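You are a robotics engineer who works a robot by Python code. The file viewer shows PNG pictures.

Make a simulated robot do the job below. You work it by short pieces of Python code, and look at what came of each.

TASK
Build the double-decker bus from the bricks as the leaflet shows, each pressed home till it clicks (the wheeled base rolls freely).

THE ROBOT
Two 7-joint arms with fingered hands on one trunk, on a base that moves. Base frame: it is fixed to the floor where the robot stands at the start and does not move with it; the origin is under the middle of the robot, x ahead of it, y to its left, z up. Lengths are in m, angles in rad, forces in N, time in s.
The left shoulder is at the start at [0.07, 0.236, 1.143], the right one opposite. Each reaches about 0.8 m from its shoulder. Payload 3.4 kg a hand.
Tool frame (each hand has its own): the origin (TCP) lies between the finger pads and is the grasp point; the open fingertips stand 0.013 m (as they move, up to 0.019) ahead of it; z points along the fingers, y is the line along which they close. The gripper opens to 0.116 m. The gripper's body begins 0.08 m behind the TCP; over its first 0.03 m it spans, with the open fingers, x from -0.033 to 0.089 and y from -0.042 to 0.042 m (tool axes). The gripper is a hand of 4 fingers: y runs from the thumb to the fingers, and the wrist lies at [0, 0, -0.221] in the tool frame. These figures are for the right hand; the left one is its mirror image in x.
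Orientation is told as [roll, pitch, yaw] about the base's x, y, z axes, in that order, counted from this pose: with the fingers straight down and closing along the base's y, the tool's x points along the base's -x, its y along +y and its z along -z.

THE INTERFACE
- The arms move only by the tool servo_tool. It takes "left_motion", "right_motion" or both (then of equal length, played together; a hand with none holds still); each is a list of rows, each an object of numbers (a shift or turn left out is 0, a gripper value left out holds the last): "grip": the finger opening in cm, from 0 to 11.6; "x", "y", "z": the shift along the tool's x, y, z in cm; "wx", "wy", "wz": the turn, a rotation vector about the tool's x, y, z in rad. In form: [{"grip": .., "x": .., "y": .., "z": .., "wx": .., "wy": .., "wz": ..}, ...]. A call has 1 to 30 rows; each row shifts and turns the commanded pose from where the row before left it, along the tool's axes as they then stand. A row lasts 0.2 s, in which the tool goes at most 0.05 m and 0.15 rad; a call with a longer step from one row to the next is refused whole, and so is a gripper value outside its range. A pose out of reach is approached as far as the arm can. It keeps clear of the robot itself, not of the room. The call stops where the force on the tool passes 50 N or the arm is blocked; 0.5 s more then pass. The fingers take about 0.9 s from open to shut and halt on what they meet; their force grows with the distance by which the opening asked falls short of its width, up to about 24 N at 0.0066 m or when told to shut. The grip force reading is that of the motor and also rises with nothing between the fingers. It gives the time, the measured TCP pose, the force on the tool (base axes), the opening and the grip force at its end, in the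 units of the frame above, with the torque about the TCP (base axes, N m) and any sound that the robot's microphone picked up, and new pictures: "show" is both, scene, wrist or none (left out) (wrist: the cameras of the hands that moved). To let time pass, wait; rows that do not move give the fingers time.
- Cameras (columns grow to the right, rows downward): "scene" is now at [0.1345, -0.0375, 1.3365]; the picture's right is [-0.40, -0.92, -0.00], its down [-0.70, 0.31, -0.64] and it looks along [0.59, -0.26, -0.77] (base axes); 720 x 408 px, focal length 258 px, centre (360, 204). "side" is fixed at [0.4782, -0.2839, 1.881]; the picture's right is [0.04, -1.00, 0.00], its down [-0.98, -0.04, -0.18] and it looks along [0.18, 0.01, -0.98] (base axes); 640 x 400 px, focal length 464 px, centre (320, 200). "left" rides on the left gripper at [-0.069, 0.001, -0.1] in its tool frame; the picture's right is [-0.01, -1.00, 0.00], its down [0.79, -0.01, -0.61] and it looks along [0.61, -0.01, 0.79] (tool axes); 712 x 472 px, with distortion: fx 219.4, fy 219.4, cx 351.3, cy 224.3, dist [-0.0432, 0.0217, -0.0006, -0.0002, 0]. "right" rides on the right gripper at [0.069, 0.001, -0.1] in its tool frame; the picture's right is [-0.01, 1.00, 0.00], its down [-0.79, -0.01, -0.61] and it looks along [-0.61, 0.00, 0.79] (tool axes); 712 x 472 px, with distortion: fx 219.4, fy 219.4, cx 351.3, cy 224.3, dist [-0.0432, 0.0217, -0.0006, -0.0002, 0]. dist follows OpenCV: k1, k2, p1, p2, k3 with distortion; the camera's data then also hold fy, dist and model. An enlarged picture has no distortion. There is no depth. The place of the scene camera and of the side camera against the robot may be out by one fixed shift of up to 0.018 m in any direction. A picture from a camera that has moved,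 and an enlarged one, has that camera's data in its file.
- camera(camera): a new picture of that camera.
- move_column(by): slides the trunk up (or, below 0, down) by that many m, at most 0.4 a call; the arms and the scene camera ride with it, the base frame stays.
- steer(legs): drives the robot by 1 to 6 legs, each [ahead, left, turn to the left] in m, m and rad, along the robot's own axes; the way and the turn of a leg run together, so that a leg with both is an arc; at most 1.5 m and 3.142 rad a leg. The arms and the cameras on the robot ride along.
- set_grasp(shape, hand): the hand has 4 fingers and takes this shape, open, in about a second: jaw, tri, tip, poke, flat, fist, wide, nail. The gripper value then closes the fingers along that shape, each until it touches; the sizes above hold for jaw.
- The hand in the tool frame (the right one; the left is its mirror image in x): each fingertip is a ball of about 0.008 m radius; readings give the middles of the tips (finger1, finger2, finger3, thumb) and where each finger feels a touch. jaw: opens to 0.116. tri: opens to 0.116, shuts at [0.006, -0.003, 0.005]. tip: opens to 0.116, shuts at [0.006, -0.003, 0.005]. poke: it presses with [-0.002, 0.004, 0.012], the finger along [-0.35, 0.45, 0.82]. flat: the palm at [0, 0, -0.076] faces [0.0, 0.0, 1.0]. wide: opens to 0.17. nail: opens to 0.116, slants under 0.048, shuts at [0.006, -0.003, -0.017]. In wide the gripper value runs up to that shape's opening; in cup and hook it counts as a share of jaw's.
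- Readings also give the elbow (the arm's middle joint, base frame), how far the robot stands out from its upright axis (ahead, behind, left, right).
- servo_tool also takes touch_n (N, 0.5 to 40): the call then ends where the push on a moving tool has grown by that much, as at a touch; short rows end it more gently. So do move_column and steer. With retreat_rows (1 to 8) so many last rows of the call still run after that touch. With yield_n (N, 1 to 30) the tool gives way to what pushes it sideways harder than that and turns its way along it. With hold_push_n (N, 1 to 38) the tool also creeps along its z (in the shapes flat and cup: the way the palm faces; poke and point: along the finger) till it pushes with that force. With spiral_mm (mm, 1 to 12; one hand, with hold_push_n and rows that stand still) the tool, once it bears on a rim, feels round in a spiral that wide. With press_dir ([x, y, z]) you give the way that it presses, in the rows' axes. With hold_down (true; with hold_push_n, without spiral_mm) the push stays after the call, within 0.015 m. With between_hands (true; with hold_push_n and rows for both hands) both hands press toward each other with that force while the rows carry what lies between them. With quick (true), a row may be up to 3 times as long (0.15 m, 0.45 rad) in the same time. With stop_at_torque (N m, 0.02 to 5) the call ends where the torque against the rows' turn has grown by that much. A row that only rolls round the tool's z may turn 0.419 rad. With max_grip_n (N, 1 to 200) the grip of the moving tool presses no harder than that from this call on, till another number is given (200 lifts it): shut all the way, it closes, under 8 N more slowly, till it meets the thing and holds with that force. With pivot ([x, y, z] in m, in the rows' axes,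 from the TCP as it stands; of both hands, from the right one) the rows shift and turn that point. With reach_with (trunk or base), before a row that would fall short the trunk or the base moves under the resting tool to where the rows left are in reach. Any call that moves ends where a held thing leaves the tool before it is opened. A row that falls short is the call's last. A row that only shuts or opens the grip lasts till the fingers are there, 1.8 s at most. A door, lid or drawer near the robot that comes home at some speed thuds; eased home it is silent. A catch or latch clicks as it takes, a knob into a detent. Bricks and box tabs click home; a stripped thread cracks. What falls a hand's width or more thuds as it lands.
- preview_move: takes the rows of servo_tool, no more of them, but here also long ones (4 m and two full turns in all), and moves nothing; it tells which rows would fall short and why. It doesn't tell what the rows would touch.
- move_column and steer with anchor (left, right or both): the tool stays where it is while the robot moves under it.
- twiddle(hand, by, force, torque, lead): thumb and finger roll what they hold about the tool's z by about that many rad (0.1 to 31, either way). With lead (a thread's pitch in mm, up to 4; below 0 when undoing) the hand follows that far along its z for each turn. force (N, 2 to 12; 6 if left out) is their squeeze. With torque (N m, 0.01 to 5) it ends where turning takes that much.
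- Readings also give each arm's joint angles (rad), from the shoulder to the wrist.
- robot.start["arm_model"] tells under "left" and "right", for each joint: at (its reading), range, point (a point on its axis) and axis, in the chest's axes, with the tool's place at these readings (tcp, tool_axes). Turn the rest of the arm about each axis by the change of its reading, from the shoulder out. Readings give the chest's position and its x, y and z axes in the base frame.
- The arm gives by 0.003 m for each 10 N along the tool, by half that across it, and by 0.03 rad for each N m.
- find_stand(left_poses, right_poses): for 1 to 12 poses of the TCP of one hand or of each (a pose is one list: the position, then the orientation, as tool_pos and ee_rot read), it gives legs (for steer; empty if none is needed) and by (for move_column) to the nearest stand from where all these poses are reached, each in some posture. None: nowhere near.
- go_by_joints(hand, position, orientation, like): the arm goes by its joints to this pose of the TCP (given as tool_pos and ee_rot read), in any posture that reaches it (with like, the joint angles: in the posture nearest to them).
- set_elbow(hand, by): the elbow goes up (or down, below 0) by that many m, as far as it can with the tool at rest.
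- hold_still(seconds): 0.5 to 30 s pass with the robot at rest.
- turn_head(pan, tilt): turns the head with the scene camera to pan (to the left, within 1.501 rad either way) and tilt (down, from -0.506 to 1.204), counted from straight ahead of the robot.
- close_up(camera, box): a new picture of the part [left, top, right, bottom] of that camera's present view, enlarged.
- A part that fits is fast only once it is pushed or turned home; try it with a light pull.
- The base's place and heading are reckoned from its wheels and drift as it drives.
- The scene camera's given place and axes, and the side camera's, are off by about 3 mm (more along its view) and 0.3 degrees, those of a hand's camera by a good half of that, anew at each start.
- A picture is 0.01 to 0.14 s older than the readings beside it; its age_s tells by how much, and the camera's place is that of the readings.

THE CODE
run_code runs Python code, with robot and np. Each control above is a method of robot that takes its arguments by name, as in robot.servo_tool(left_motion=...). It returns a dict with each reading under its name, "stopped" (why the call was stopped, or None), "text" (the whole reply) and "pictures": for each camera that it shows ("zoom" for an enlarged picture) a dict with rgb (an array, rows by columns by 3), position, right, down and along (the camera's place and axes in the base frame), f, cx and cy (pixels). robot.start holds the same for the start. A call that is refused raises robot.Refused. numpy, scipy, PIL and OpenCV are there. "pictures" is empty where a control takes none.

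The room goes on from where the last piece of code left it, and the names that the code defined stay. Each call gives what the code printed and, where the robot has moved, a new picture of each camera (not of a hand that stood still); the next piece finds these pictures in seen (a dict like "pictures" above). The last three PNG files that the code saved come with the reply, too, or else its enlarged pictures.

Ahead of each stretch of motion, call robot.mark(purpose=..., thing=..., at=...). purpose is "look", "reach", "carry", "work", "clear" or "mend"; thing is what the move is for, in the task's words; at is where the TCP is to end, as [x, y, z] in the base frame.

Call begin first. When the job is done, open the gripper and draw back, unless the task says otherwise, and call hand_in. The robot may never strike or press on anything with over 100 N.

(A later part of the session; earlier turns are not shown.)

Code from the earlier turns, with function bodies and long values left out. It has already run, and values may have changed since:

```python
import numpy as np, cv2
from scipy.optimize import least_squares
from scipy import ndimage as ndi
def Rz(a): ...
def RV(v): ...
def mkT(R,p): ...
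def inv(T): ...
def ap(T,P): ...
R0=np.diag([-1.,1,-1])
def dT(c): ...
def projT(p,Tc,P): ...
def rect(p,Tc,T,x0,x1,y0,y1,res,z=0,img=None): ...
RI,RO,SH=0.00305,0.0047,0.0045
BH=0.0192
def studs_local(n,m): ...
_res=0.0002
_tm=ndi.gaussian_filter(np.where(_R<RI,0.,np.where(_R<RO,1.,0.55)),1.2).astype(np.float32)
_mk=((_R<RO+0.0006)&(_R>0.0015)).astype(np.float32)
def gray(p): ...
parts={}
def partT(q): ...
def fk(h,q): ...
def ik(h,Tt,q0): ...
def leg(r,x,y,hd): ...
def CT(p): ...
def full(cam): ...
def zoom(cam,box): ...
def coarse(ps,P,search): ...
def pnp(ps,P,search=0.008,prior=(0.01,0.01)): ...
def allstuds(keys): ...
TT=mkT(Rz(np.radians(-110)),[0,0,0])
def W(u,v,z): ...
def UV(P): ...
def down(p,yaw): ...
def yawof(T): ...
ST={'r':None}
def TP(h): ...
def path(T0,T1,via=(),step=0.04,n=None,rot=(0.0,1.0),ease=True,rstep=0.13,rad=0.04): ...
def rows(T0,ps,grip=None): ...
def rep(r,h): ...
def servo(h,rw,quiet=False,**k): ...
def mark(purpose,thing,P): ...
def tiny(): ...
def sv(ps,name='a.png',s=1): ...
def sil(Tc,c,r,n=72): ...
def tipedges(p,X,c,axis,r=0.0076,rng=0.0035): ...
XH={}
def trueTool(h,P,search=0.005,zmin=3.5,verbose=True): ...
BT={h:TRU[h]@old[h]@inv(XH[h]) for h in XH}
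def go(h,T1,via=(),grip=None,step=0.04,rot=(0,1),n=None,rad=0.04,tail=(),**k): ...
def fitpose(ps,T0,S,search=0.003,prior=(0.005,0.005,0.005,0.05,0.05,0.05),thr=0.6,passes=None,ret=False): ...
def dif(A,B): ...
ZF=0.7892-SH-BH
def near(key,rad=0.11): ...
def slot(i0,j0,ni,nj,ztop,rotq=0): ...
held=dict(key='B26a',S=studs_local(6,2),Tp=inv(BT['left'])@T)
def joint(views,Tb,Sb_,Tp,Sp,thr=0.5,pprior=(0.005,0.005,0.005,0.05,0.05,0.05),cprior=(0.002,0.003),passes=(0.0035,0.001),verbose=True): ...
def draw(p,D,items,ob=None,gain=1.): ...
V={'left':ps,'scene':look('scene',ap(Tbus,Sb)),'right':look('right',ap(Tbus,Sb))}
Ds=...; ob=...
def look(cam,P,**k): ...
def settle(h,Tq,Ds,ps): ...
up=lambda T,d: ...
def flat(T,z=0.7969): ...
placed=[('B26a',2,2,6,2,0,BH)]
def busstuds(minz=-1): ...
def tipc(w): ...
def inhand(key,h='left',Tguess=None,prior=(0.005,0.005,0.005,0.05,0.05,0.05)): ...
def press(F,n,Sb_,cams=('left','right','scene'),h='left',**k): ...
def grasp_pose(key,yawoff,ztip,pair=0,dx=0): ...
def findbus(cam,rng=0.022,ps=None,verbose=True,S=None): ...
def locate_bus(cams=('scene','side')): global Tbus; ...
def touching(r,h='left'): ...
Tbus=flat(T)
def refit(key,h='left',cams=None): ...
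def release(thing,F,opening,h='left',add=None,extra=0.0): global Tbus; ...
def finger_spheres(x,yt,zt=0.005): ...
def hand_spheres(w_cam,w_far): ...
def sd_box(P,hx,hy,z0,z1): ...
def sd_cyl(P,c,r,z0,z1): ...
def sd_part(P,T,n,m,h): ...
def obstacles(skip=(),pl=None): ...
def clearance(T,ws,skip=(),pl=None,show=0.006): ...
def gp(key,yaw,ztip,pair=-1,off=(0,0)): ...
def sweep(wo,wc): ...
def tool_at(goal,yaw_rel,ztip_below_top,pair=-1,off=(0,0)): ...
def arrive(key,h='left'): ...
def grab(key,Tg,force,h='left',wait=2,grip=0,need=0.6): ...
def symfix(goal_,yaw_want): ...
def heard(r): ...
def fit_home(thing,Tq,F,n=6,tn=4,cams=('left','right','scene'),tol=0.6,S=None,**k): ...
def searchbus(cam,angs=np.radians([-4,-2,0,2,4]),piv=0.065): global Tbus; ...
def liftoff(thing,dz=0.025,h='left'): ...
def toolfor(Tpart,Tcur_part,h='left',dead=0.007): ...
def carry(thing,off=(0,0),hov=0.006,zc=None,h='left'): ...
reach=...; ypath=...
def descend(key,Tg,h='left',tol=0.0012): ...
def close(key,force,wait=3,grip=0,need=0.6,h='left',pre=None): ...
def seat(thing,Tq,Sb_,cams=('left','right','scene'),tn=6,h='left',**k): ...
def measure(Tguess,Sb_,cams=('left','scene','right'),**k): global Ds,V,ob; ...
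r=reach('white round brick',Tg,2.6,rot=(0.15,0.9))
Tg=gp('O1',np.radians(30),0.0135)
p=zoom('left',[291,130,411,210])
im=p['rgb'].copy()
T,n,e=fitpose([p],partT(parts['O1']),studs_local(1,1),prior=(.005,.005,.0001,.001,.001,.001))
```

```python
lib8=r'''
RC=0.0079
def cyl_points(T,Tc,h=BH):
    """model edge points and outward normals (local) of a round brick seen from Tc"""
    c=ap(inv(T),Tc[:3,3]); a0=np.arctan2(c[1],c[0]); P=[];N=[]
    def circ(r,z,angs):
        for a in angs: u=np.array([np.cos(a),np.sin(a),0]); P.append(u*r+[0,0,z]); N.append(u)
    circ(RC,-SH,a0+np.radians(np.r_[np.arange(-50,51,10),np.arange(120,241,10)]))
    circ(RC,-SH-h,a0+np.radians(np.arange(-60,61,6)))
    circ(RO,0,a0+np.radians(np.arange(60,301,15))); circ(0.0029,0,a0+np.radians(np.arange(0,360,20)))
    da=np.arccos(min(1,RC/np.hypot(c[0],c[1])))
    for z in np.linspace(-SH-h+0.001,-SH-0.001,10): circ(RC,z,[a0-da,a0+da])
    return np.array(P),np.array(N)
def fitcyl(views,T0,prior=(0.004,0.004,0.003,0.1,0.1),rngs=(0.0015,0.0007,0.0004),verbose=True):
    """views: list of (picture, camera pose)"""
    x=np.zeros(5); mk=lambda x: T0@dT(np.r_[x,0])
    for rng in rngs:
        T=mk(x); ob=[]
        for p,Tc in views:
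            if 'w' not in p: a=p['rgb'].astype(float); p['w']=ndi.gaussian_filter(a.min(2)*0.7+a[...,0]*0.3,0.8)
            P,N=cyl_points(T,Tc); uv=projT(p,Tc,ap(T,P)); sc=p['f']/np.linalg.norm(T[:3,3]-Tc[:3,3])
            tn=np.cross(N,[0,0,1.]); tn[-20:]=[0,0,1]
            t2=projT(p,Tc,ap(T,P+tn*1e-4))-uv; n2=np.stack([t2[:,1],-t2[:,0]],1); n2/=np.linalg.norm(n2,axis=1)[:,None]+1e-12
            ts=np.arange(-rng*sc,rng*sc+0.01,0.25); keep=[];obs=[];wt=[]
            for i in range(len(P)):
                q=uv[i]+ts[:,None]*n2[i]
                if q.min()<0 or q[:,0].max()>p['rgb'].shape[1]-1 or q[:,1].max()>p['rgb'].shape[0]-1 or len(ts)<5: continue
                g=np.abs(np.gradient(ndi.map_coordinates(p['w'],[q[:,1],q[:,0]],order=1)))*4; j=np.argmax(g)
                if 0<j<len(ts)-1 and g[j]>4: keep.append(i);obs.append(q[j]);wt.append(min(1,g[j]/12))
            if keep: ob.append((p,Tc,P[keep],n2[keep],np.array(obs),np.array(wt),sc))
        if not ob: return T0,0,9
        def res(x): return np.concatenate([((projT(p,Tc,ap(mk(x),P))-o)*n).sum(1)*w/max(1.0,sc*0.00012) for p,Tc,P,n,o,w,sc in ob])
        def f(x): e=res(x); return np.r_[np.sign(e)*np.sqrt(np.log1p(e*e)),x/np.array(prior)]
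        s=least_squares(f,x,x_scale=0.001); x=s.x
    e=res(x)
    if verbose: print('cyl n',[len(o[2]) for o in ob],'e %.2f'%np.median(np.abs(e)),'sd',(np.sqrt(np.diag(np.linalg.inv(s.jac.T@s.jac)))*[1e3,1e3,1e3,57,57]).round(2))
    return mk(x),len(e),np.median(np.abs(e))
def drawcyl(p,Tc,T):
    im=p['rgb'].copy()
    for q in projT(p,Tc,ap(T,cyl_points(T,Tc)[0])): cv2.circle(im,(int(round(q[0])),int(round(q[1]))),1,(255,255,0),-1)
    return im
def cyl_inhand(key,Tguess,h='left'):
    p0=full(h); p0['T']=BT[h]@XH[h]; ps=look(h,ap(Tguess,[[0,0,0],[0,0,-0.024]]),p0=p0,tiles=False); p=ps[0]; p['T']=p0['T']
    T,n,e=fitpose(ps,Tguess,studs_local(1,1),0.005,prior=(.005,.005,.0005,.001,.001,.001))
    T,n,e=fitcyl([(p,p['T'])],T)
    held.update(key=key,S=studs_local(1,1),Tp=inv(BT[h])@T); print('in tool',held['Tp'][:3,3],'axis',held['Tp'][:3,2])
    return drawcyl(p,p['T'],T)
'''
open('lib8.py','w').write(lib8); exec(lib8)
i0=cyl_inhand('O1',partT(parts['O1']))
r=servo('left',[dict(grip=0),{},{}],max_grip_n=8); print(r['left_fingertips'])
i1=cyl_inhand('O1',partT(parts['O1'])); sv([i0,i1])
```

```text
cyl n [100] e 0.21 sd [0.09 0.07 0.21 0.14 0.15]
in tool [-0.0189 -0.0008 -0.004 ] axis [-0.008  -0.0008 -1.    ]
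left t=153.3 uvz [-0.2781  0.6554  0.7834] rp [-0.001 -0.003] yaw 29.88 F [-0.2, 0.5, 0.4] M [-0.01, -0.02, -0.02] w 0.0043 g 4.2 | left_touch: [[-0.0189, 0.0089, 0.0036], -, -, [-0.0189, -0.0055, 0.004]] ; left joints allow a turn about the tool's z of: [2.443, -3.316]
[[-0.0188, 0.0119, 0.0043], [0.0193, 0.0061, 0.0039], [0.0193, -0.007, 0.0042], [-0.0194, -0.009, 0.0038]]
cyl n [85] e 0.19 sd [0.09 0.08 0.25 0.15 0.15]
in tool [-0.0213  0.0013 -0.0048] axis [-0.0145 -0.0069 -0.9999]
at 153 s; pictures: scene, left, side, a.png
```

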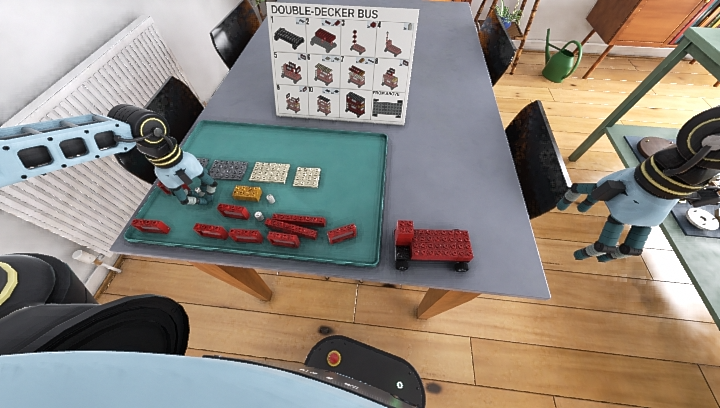

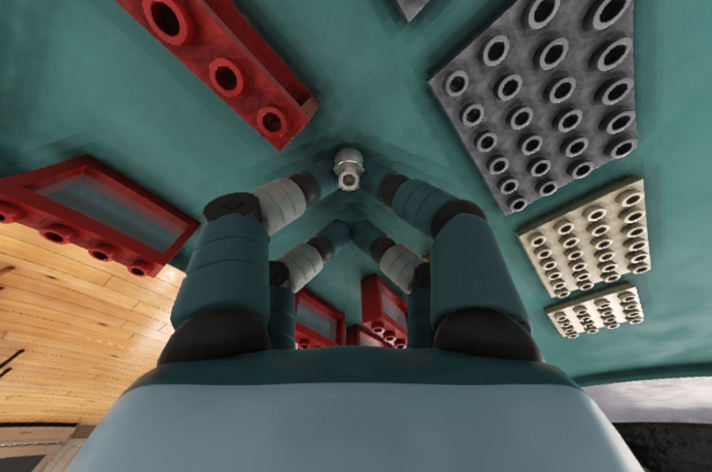

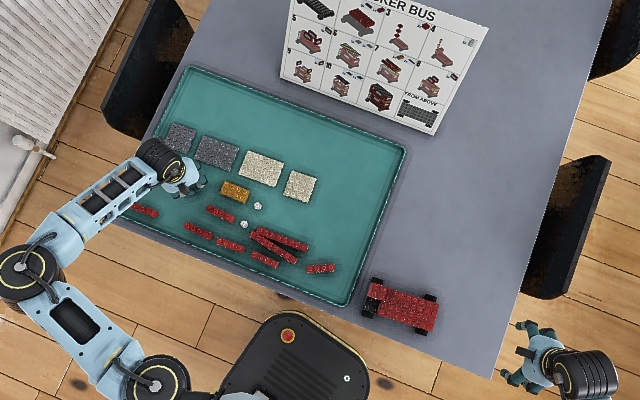

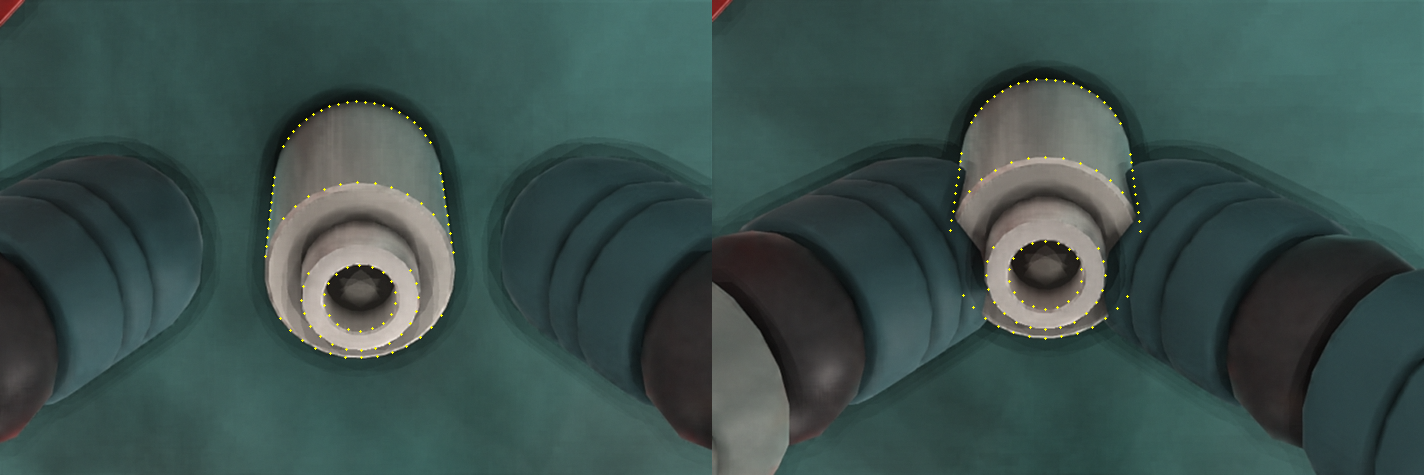

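```python
goal=slot(0,0,1,1,BH)
mark('carry','white round brick',(Tbus@goal)[:3,3])
old=held['Tp'].copy()
r=go('left',up(BT['left'],0.02),n=2); print(r['left_fingertips'])
i1=cyl_inhand('O1',BT['left']@old); sv([i1])
```

```text
left t=154.2 uvz [-0.2787  0.6548  0.8037] rp [-0.001 -0.003] yaw 29.88 F [0.4, 0.2, -0.2] M [-0.01, -0.01, 0.0] w 0.0037 g 3.9 | left_touch: [[-0.0196, 0.0094, 0.0041], -, -, [-0.0203, -0.0063, 0.0043]] ; left joints allow a turn about the tool's z of: [2.443, -3.316]
[[-0.0188, 0.0119, 0.0043], [0.019, 0.0072, 0.0045], [0.0192, -0.006, 0.0036], [-0.0194, -0.009, 0.0038]]
cyl n [81] e 0.27 sd [0.11 0.09 0.28 0.16 0.16]
in tool [-0.0215  0.0011 -0.0048] axis [-0.0159 -0.0254 -0.9996]
at 154 s; pictures: scene, left, side, a.png
```

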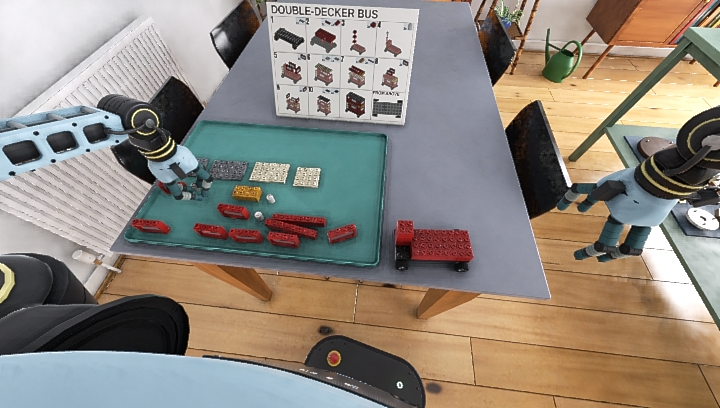

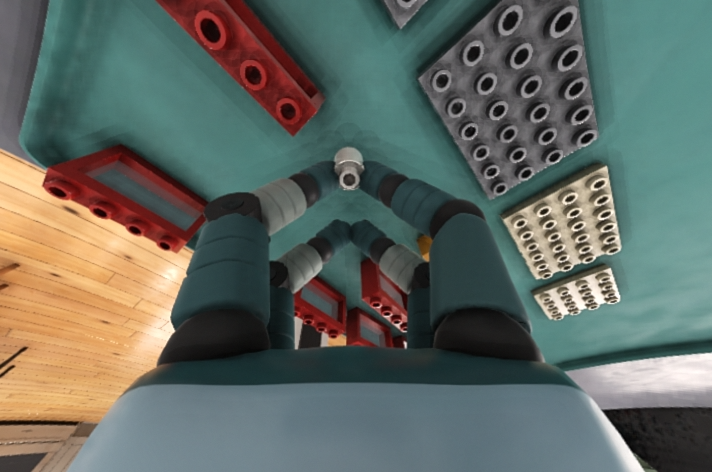

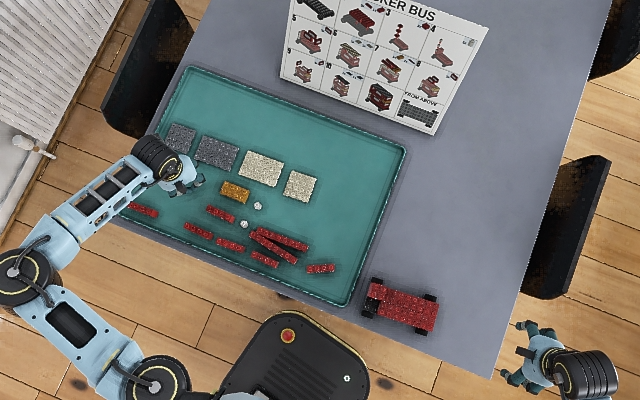

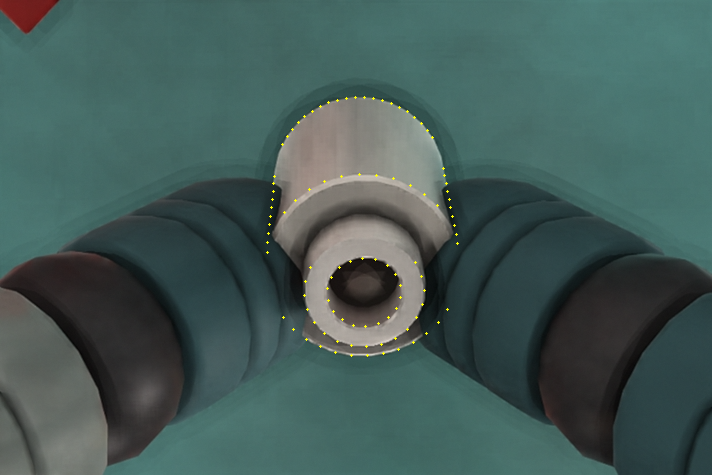

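```python
exec(lib8.replace('RC=0.0079','RC=0.00778').replace('circ(RO,0','circ(0.00463,0').replace('circ(0.0029,0','circ(0.00286,0'))
i1=cyl_inhand('O1',BT['left']@held['Tp'])
def pathclear(T0,ps,ws,withpart=True,skip=()):
    obs=obstacles(skip); worst=(1,None); S=np.concatenate(list(hand_spheres(*ws).values()))[::2]
    if withpart:
        q=parts[held['key']]; hx,hy=q['n']*0.008,q['m']*0.008
        if q['n']*q['m']==1: hx=hy=0.0056
        C=np.array([[a*hx,b*hy,-SH-q['h']] for a in np.linspace(-1,1,5) for b in (-1,0,1)]); S=np.vstack([S,np.c_[ap(held['Tp'],C),np.zeros(len(C))]])
    prev=T0
    for i,T in enumerate(ps):
        for f in (0.33,0.66,1):
            P=ap(prev,S[:,:3])*(1-f)+ap(T,S[:,:3])*f
            if P[:,2].min()>0.95: continue
            for k,fn in obs.items():
                d=(fn(P)-S[:,3]).min()
                if d<worst[0]: worst=(d,k,i,len(ps))
        prev=T
    return worst
def carry(thing,off=(0,0),hov=0.006,zc=None,h='left',ws=None,level=True):
    Tpart=Tbus@mkT(np.eye(3),[off[0],off[1],SH+hov])@goal
    Th=Tpart@inv(held['Tp']); print('tilt',dif(down(Th[:3,3],yawof(Th)),Th)[3:])
    if level: Rl=Rz(yawof(Th))@R0; Th=mkT(Rl,Tpart[:3,3]-Rl@held['Tp'][:3,3])
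    top=max([0]+[p[6] for p in placed])+Tbus[2,3]
    drop=held['Tp'][2,3]+parts[held['key']]['h']+SH
    p0=BT[h][:3,3]; zc=zc or max(0.865,Th[2,3]+0.04,top+max(drop,0.014)+0.03)
    ps=ypath(BT[h],Th,[[p0[0],p0[1],max(0.875,min(zc,p0[2]+0.1))],[Th[0,3],Th[1,3],zc]],step=0.045,rot=(0.15,0.88),rad=0.03)
    F=np.array(ST['r'][h+'_fingertips']); ws=ws or (F[0,1]-F[3,1]-0.016,F[1,1]-F[2,1]-0.016)
    c=pathclear(BT[h],ps,ws,skip=[held['key']]); print('path clearance',c)
    if c[0]<0.0005: raise Exception('path too tight')
    mark('carry',thing,Th[:3,3]-[0,0,SH+hov])
    r=servo(h,rows(BT[h],ps)); BT[h]=Th
    return Tpart
def roundgoal(lv,yaw_rel):
    g=slot(0,0,1,1,BH*(lv+1)); y=yawof(Tbus@g@inv(held['Tp'])); return g@mkT(Rz(np.arctan2(Tbus[1,0],Tbus[0,0])+yaw_rel-y),[0,0,0])
_measure=measure
def measure(Tguess,Sb_,cams=('left','scene','right'),**k):
    global V,Ds,ob,CY
    if len(held['S'])>1: return _measure(Tguess,Sb_,cams=cams,**k)
    cams=[c for c in cams if c!='right']
    V={c:look(c,np.concatenate([ap(Tbus,Sb_),ap(Tguess,held['S'])])) for c in cams}
    _,Ds,ob=joint(V,Tbus,Sb_,Tguess,None)
    Tc=Ds['left']@CT(V['left'][0]); T0=Tc@inv(XH['left'])@held['Tp']
    vs=[]
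    for c in cams:
        p=look(c,ap(inv(Ds[c])@T0,[[0,0,0],[0,0,-0.024]]),tiles=False)[0]; vs.append((p,Ds[c]@CT(p)))
    Tq,n,e=fitcyl(vs[:1],T0,prior=(0.002,0.002,0.001,0.05,0.05))
    CY=[drawcyl(p,T,Tq) for p,T in vs]
    Tg_=Tbus@goal; B=mkT(np.eye(3),[0,0,-SH-BH])
    print('rel(bus axes)',dif(mkT(Tbus[:3,:3],Tg_[:3,3]),mkT(Tq[:3,:3]@goal[:3,:3].T,Tq[:3,3])),'foot',((Tq@B)[:3,3]-(Tg_@B)[:3,3])@Tbus[:3,:3]*1000)
    return Tq
goal=roundgoal(0,np.radians(46))
Tpart=carry('white round brick')
Tq=measure(Tpart,busstuds()); sv(CY)
```

```text
cyl n [77] e 0.26 sd [0.13 0.11 0.32 0.17 0.19]
in tool [-0.0222  0.0011 -0.0062] axis [-0.0201 -0.0249 -0.9995]
tilt [ 1.43 -1.15  0.01]
path clearance (np.float64(0.005834443490407504), 'base', 16, 17)
left t=158.9 uvz [0.2118 0.5293 0.8229] rp [-0.002  0.002] yaw -59.04 F [-0.2, -0.3, 0.4] M [-0.01, -0.01, 0.05] w 0.0027 g 3.2 | left_touch: [[-0.0198, 0.0076, 0.0041], -, -, [-0.0195, -0.0056, 0.0038]] ; left joints allow a turn about the tool's z of: [2.618, -3.665]
 left/b n=14 e=0.26 scene/b n=25 e=0.07  sd [5.   5.   5.   2.85 2.85 2.85]
cyl n [92] e 0.38 sd [0.1  0.08 0.29 0.16 0.16]
rel(bus axes) [-0.38  1.05 12.64  0.56  1.77  0.17] foot [-1.1164  1.2859 12.6519]
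at 159 s; pictures: scene, left, side, a.png
```

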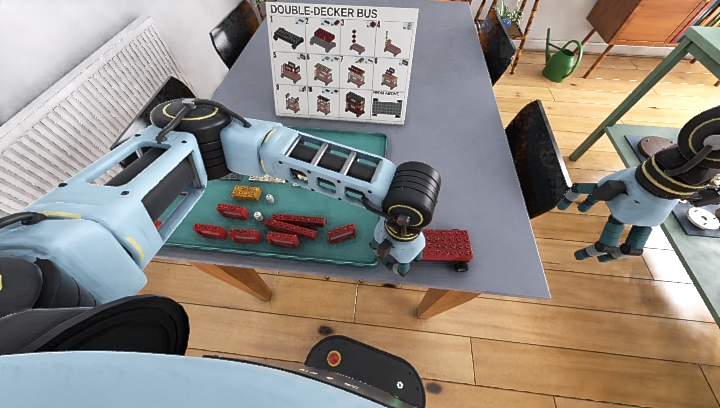

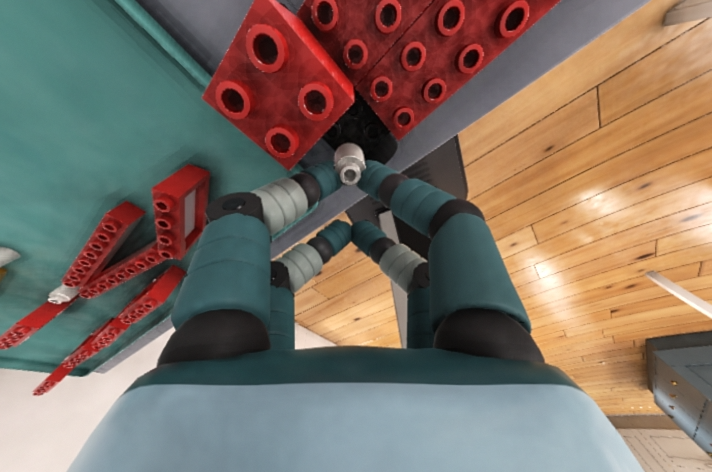

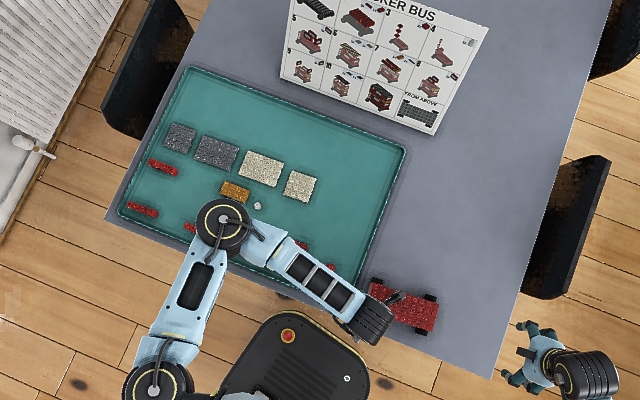

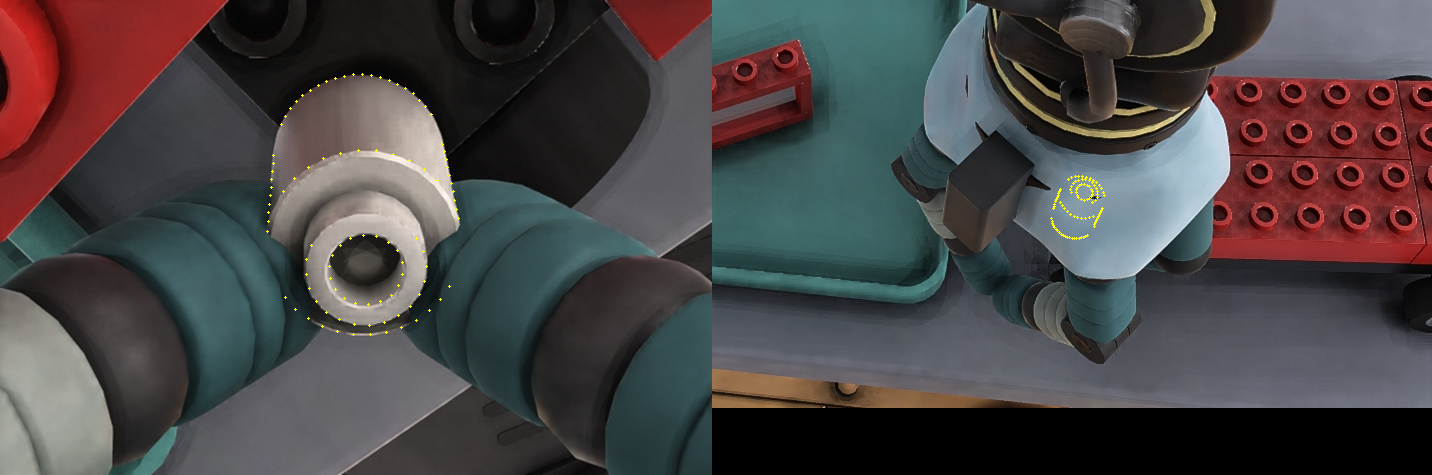

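```python
def footdiff(Tq):
    B=mkT(np.eye(3),[0,0,-SH-parts[held['key']]['h']]); return dif(Tbus@goal@B,Tq@B)
def seat(thing,Tq,Sb_,cams=('left','right','scene'),tn=6,h='left',dead=0.007,**k):
    settle(h,Tq,Ds,V[h])
    Tseat=toolfor(Tbus@goal,Tq,dead=dead); z0=(inv(Tbus@goal)@Tq)[2,3]
    z1=min(0.0065,z0+0.0005)
    pp=path(BT[h],up(Tseat,z1),n=2 if z0>0.009 else 1)+[up(Tseat,d) for d in np.arange(z1-0.0012,-0.0031,-0.0013)]
    mark('work',thing,Tseat[:3,3])
    r=servo(h,rows(BT[h],pp),touch_n=tn,quiet=True); print('touch' if r['stopped'] else 'no touch',r[h+'_ft_force'],r[h+'_moment'],heard(r))
    Tq=measure(up(Tbus@goal,0.003),Sb_,cams=cams,**k)
    return Tq,footdiff(Tq),r
def press(F,n,Sb_,cams=('left','right','scene'),h='left',**k):
    r=servo(h,[{}]*n,hold_push_n=F)
    Tq=measure(up(Tbus@goal,0.001),Sb_,cams=cams,**k)
    return Tq,footdiff(Tq),r
Tq,d,r=seat('white round brick',Tq,busstuds(),tn=2); print(held['Tp'][:3,3],d,r['left_grasp_force']); sv(CY[:1])
```

```text
touch [1.2, 0.4, -1.4] [0.02, -0.01, 0.0] []
 left/b n=14 e=0.27 scene/b n=26 e=0.08  sd [5.   5.   5.   2.85 2.85 2.85]
cyl n [86] e 0.25 sd [0.1  0.08 0.27 0.15 0.16]
rel(bus axes) [ 1.71  1.47  3.85 -2.09  2.53  0.16] foot [0.6711 0.5979 3.8858]
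[-0.024   0.0007 -0.0056] [-0.64  0.63  3.89 -2.38 -2.26  0.16] 4.4
at 161 s; pictures: scene, left, side, a.png
```

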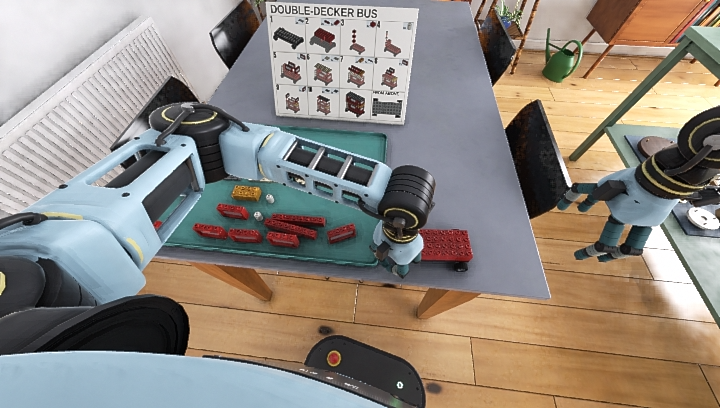

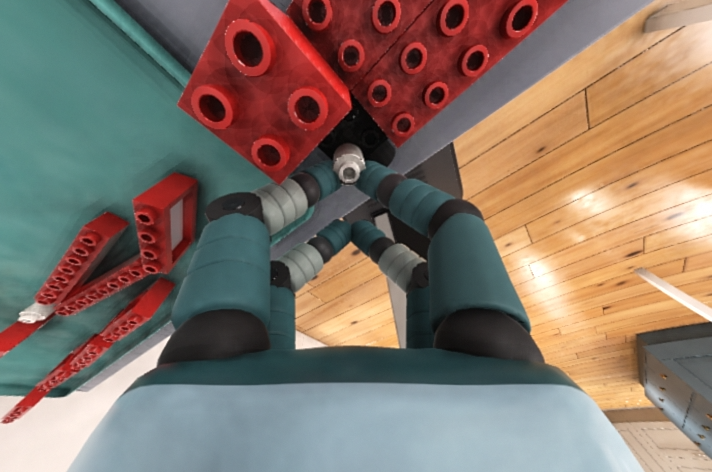

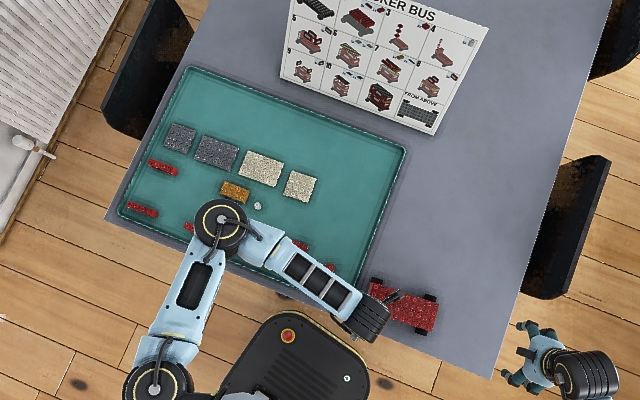

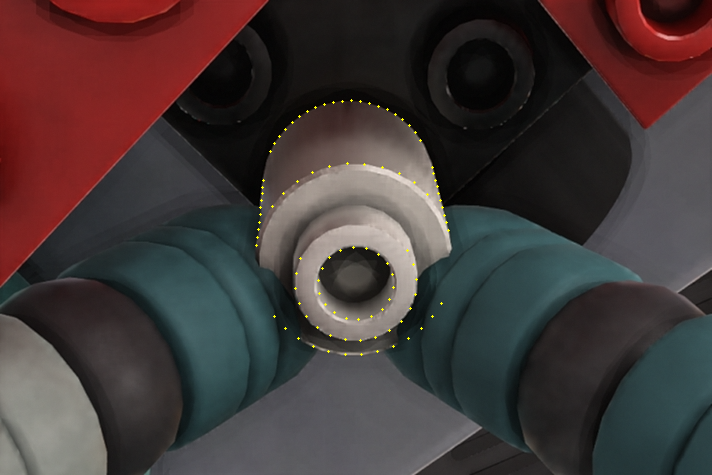

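```python
settle('left',Tq,Ds,V['left'])
dv=BT['left'][:3,:3].T@Tbus[:3,:3]@np.array([-0.0011,-0.0009,0])*100
r=servo('left',[dict(x=float(dv[0]),y=float(dv[1]))]+[{}]*5,hold_push_n=5); print(r['left_fingertips'])
Tq=measure(up(Tbus@goal,0.001),busstuds()); print(dif(Tbus,inv(Ds['scene'])@Tbus)); sv(CY[:1])
```

```text
left t=162.2 uvz [0.2114 0.5279 0.809 ] rp [-0.029 -0.008] yaw -58.99 F [-0.2, -0.1, -0.1] M [-0.01, 0.0, 0.01] w 0.0004 g 4.8 | left joints allow a turn about the tool's z of: [2.618, -3.84] ; stopped in row 5 (left hand): the held thing left the tool; the commanded pose is now the measured one
[[-0.0189, 0.0071, 0.0023], [0.0187, 0.0059, 0.0037], [0.0192, -0.0057, 0.0048], [-0.0196, -0.0054, 0.0034]]
 left/b n=10 e=0.33 scene/b n=27 e=0.07  sd [5.   5.   5.   2.85 2.85 2.85]
cyl n [5] e 0.20 sd [0.67 0.37 0.84 1.19 2.14]
rel(bus axes) [ 0.61  0.31  0.98 -0.41  2.97  0.09] foot [-0.6174  0.1426  1.0139]
[-0.74  0.09  0.03  0.03  0.02 -0.02]
at 162 s; pictures: scene, left, side, a.png
```

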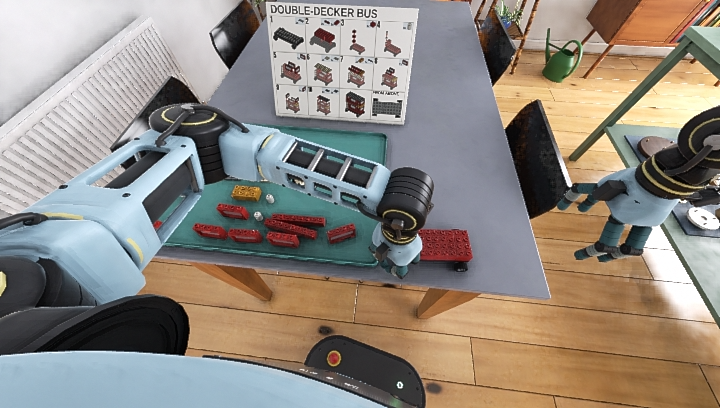

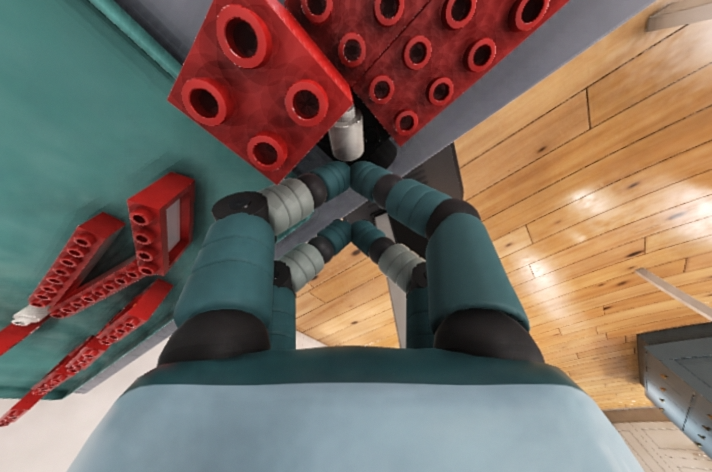

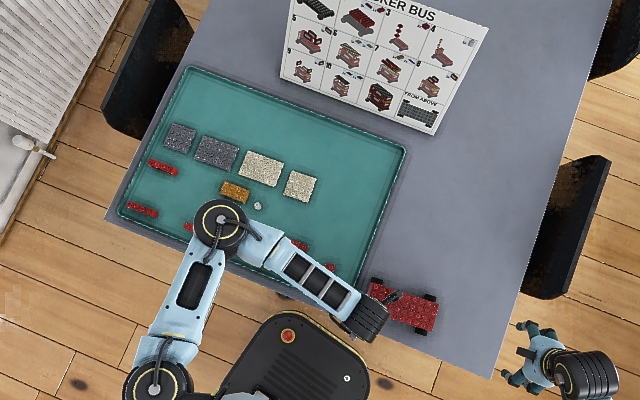

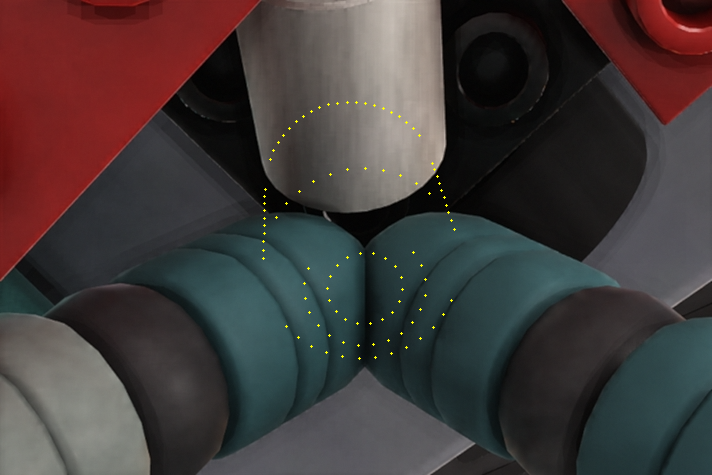

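```python
BT['left']=Ds['left']@CT(V['left'][0])@inv(XH['left']); Tbus=flat(inv(Ds['scene'])@Tbus) if False else Tbus
pz=zoom('left',[285,75,415,185]); Tcz=Ds['left']@CT(pz)
Tcor=Tbus@mkT(np.eye(3),[-0.08,-0.032,-SH])   # rear near corner of the base's top face
ims=[pz['rgb']]
for z in (0.012,):
    im=rect(pz,Tcz,Tcor,-0.01,0.045,-0.01,0.045,0.00012,z=z)[::-1].copy()
    for k in range(0,41,8):
        a=int((k+10)/0.12); b=im.shape[0]-1-a
        cv2.line(im,(a,0),(a,im.shape[0]),(255,255,0)); cv2.line(im,(0,b),(im.shape[1],b),(255,255,0)); cv2.putText(im,str(k),(a+2,12),0,0.4,(255,255,0)); cv2.putText(im,str(k),(2,b-2),0,0.4,(255,255,0))
    ims.append(im)
print(ap(inv(Tcor),Tcz[:3,3]),ap(inv(Tcor),ap(BT['left'],np.array(ST['r']['left_fingertips']))))
sv(ims,'a.png'); sv([look('right',ap(Tcor,[[0,0,0],[0.032,0.032,0.03]]),tiles=False)[0],look('side',ap(Tcor,[[0,0,0],[0.032,0.032,0.03]]),tiles=False)[0]],'b.png')
```

```text
[0.0358 0.0399 0.1175] [[-0.      0.0081  0.0157]
 [-0.0252 -0.0199  0.014 ]
 [-0.0171 -0.0283  0.0132]
 [ 0.0095 -0.0001  0.015 ]]
at 162 s; pictures: a.png, b.png
```

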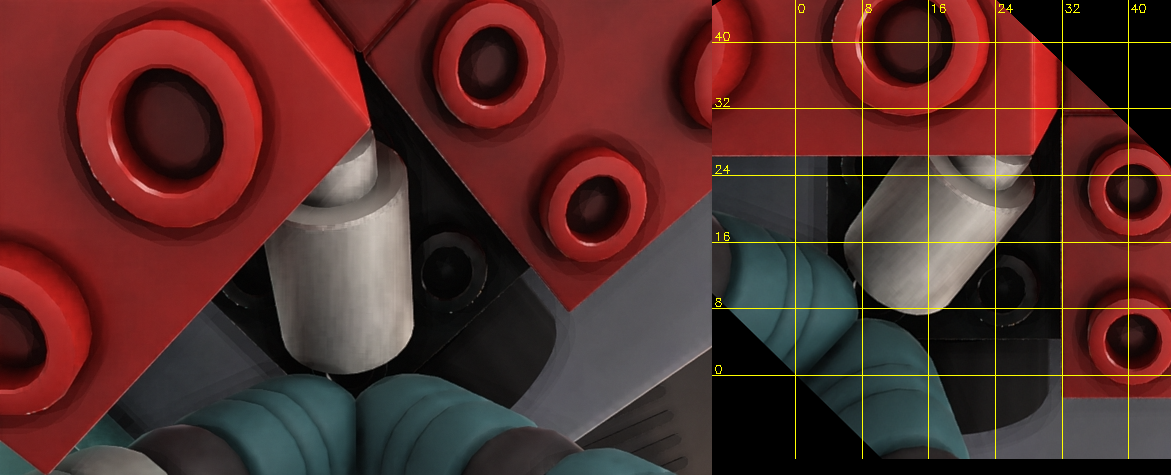

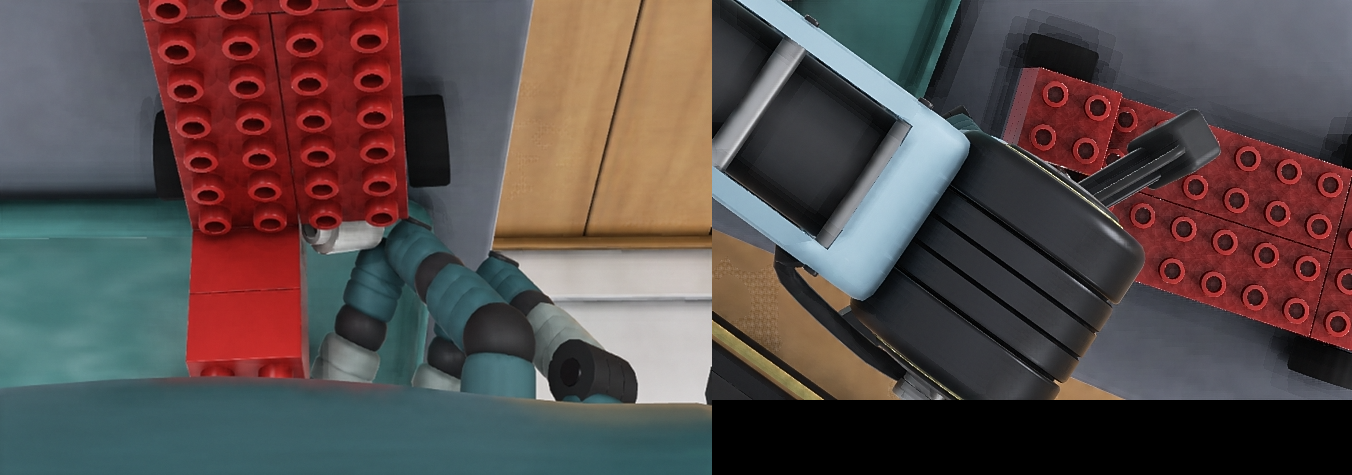

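```python
ya=np.arctan2(Tbus[1,0],Tbus[0,0])
T,n,e,ps=findbus('scene'); Tbus=flat(T)
Tg=down(ap(Tbus,[-0.003,0,-SH+0.009+0.005]),ya+np.pi); Th=up(Tg,0.04)
p0=BT['left'][:3,3]
ps=ypath(BT['left'],Th,[[p0[0],p0[1],0.895],[Th[0,3],Th[1,3],0.895]],step=0.03,rot=(0.3,0.85),rad=0.015); print(len(ps))
k=len(ps)//2
print(pathclear(BT['left'],ps[:k+1],(0,0),withpart=False),pathclear(ps[k-1],ps[k:],(0.084,0.084),withpart=False),pathclear(ps[k-1],ps[k:k+5],(0.03,0.03),withpart=False))
```

```text
bus scene 27 0.05 peak 18.2/18.2 [0.3117 0.5767 0.7969] [15.25  0.08  0.01  0.01  0.02 -0.01]
32
(np.float64(0.00725410786109662), 'base', 0, 17) (np.float64(0.023614097662025428), '@Q3', 14, 16) (np.float64(0.029348810431661668), '@Q3', 0, 5)
at 162 s; pictures: 682_zoom.png
```

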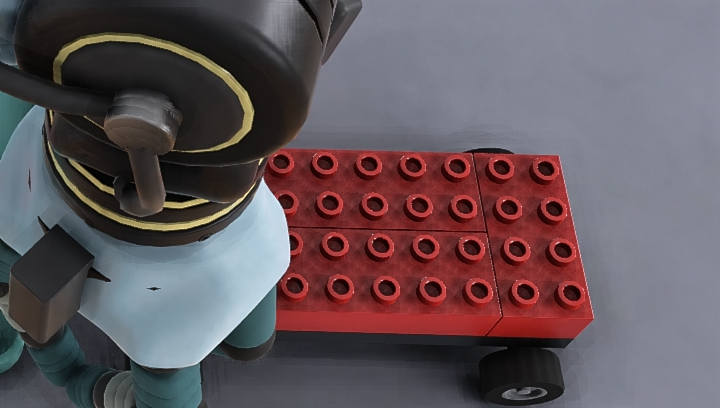

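```python
Tbus=flat(Tbus@mkT(np.eye(3),[-0.016,0,0])); print(UV(Tbus[:3,3]))
import inspect
def findbus(cam,rng=0.022,ps=None,verbose=True,S=None):
    S=busstuds() if S is None else S
    ps=ps or look(cam,np.concatenate([ap(Tbus,S+[d,0,0]) for d in (-rng*0.6,rng*0.6)]))
    acc=0
    for p in ps:
        for c in S:
            Pw=ap(Tbus,c[None])
            if ap(inv(CT(p)),Pw)[0,2]<0.02: continue
            uv=projT(p,CT(p),Pw)[0]; h_,w_=p['rgb'].shape[:2]
            if uv.min()<-100 or uv[0]>w_+100 or uv[1]>h_+100: continue
            ex=27*_res+round(rng/_res)*_res; ey=(27+20)*_res
            im=rect(p,CT(p),Tbus,c[0]-ex,c[0]+ex,c[1]-ey,c[1]+ey,_res,z=c[2],img=gray(p))
            s=np.clip(np.nan_to_num(cv2.matchTemplate(im,_tm,cv2.TM_CCOEFF_NORMED,mask=_mk),nan=0,posinf=0,neginf=0),0,1)
            acc=acc+ndi.maximum_filter(s**3,5)
    if np.ndim(acc)==0: return Tbus,0,9,ps
    acc=ndi.gaussian_filter(acc,1.5); xs=(np.arange(acc.shape[1])-acc.shape[1]//2)*_res
    k=np.unravel_index(np.argmax(acc*(1-0.06*np.abs(xs)/0.016)),acc.shape)
    sh=np.array([k[1]-acc.shape[1]//2,k[0]-acc.shape[0]//2,0])*_res
    a2=acc.copy(); a2[:,max(0,k[1]-30):k[1]+30]=0
    T,n,e=fitpose(ps,Tbus@mkT(np.eye(3),sh),S,0.003,prior=(.005,.005,.002,.003,.003,.03),thr=0.5)
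    if verbose: print('bus',cam,n,round(e,2),'peak %.1f/%.1f'%(acc[k],a2.max()),UV(T[:3,3]),dif(Tbus,T))
    return T,n,e,ps
Tg=down(ap(Tbus,[-0.003,0,-SH+0.009+0.005]),ya+np.pi); Th=up(Tg,0.04)
ps=ypath(BT['left'],Th,[[p0[0],p0[1],0.895],[Th[0,3],Th[1,3],0.895]],step=0.03,rot=(0.22,0.97),rad=0.015); print(len(ps))
k=len(ps)*2//5
c=[pathclear(BT['left'],ps[:k+1],(0,0),withpart=False),pathclear(ps[k-1],ps[k:],(0.084,0.084),withpart=False),pathclear(ps[k-1],ps[k:k+5],(0.03,0.03),withpart=False)]; print(c)
assert min(x[0] for x in c)>0.004
mark('mend','white round brick',Tg[:3,3])
r=servo('left',rows(BT['left'],ps,{k:8.2})); BT['left']=Th
T,n,e,ps=findbus('left'); BT['left']=Tbus@inv(T)@CT(ps[0])@inv(XH['left']); print(dif(Th,BT['left']))
Tcor=Tbus@mkT(np.eye(3),[-0.08,-0.032,-SH])
PK=ap(Tcor,[[0,0,0],[0.032,0.032,0.02],[0,0.032,0],[0.032,0,0.02]])
sv([look('left',PK,tiles=False)[0],look('scene',PK,tiles=False)[0]])
```

```text
[0.2958 0.5753 0.7969]
24
[(np.float64(0.0025177796853832236), 'base', 0, 10), (np.float64(0.023614097662025338), '@Q3', 14, 15), (np.float64(0.030352683725474047), '@Q3', 4, 5)]
Traceback (most recent call last):
  File "code71", line 30, in <module>
    assert min(x[0] for x in c)>0.004
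           ^^^^^^^^^^^^^^^^^^^^^^^^^^
AssertionError
at 162 s; pictures: none, as the robot has not moved
```

```python
mark('mend','white round brick',Tg[:3,3])
r=servo('left',rows(BT['left'],ps,{k:8.2})); BT['left']=Th
T,n,e,ps=findbus('left'); BT['left']=Tbus@inv(T)@CT(ps[0])@inv(XH['left']); print(dif(Th,BT['left']))
Tcor=Tbus@mkT(np.eye(3),[-0.08,-0.032,-SH])
PK=ap(Tcor,[[0,0,0],[0.032,0.032,0.02],[0,0.032,0],[0.032,0,0.02]])
sv([look('left',PK,tiles=False)[0],look('scene',PK,tiles=False)[0]])
```

```text
left t=167.7 uvz [0.2918 0.5765 0.8461] rp [ 0.001 -0.002] yaw 74.74 F [0.0, -0.2, -0.2] M [0.03, 0.01, 0.01] w 0.0824 g 0.0 | left joints allow a turn about the tool's z of: [4.712, -1.571]
bus left 36 0.12 peak 24.8/20.7 [0.2947 0.5769 0.7967] [-0.9   1.63 -0.25  0.08  0.02  0.1 ]
[ 0.88 -0.45  0.45 -0.11  0.04  0.1 ]
at 168 s; pictures: scene, left, side, a.png
```

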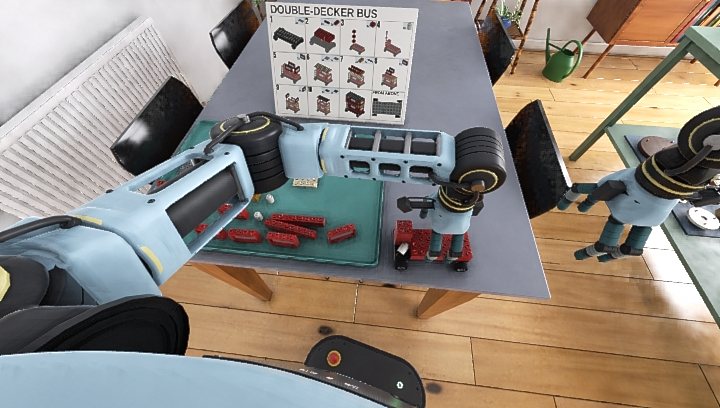

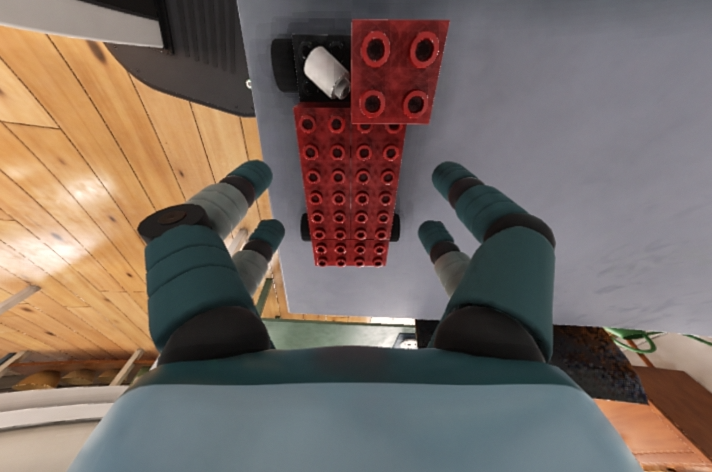

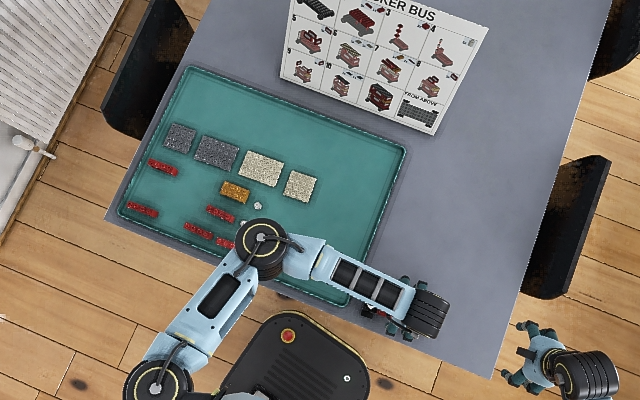

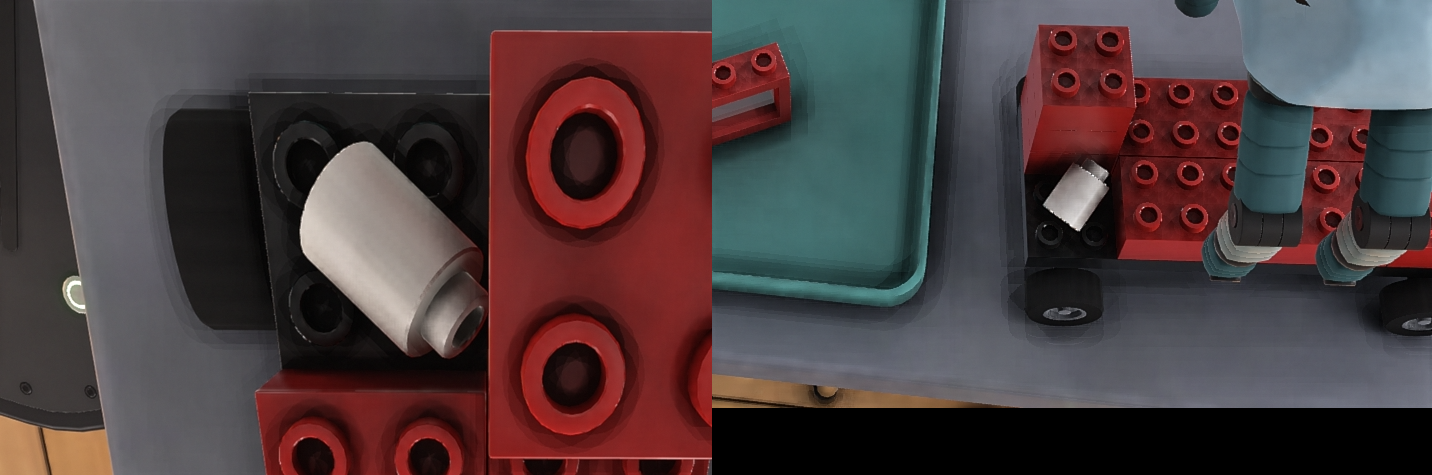

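```python
mark('mend','white round brick',Tg[:3,3])
r=go('left',Tg,step=0.02,tail=[dict(grip=4.6)],max_grip_n=20); print(r['left_fingertips'])
T,n,e,ps=findbus('left'); Tinh=inv(CT(ps[0])@inv(XH['left']))@T; print(Tinh[:3,3])
an=np.linspace(0,2*np.pi,24)
LOW=np.concatenate([np.stack([a*0.0653+0.013*np.cos(an),0*an+b*y,-0.0225+0.013*np.sin(an)],1) for a in (-1,1) for b in (-1,1) for y in (0.034,0.0456)]+[np.array([[x,y,z] for x in np.linspace(-0.08,0.08,17) for y in (-0.032,0.032) for z in (-0.0045,-0.012,-0.028) if z>-0.02 or abs(x)<0.079])])
def dumppose(deg,corner=(0.085,0.685),clear=0.004):
    d=np.array([-0.78,-0.63,0]); d/=np.linalg.norm(d); ax=np.cross([0,0,1.],d)
    R=TT[:3,:3]@RV(ax*np.radians(deg)); c=np.array([-0.075,-0.027,0])
    T=mkT(R,W(corner[0],corner[1],0)-R@c); P=UV(ap(T,LOW))
    floor=np.where(np.abs(P[:,0]-0.18)<0.012,0.7785,ZF)
    return up(T,(floor+clear-P[:,2]).max())
print([ (k,UV(ap(dumppose(k),[-0.075,-0.027,0])).round(3)) for k in (0,15,30,45,60)])
T0=up(dumppose(0),0.008)@inv(Tinh); p0=BT['left'][:3,3]
ps=path(BT['left'],T0,[p0+[0,0,0.04],W(0.26,0.705,p0[2]+0.04)],step=0.022,rad=0.02)
ps2=[up(dumppose(k),0.008*max(0,1-k/15))@inv(Tinh) for k in np.linspace(0,45,11)[1:]]
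rw=rows(BT['left'],ps+ps2); print(len(rw)); print(robot.preview_move(left_motion=rw)['text'])
```

```text
left t=169.9 uvz [0.2902 0.577  0.8062] rp [ 0.003 -0.002] yaw 74.74 F [0.8, -0.4, -0.3] M [0.01, 0.03, -0.04] w 0.0566 g 19.7 | left_touch: [[-0.0189, 0.0312, 0.0046], [0.0189, 0.032, 0.004], [0.0192, -0.0314, 0.0037], [-0.0188, -0.031, 0.0031]] ; left joints allow a turn about the tool's z of: [4.712, -1.745]
[[-0.019, 0.0377, 0.0054], [0.0194, 0.037, 0.0052], [0.0189, -0.036, 0.0039], [-0.0202, -0.0361, 0.0036]]
bus left 34 0.42 peak 22.4/19.0 [0.2955 0.5773 0.7967] [-0.12  1.97 -0.16  0.35 -0.11 -0.04]
[0.0029 0.0004 0.0088]
[(0, array([0.085, 0.685, 0.81 ])), (15, array([0.085, 0.685, 0.805])), (30, array([0.085, 0.685, 0.803])), (45, array([0.085, 0.685, 0.8  ])), (60, array([0.085, 0.685, 0.795]))]
24
every row is in reach
left fingertips at the last pose, as now bent (base frame): [[0.587, -0.347, 0.827], [0.571, -0.374, 0.848], [0.635, -0.386, 0.881], [0.651, -0.358, 0.86]]
at 170 s; pictures: scene, left, side, 698_zoom.png, 699_zoom.png, 700_zoom.png
```

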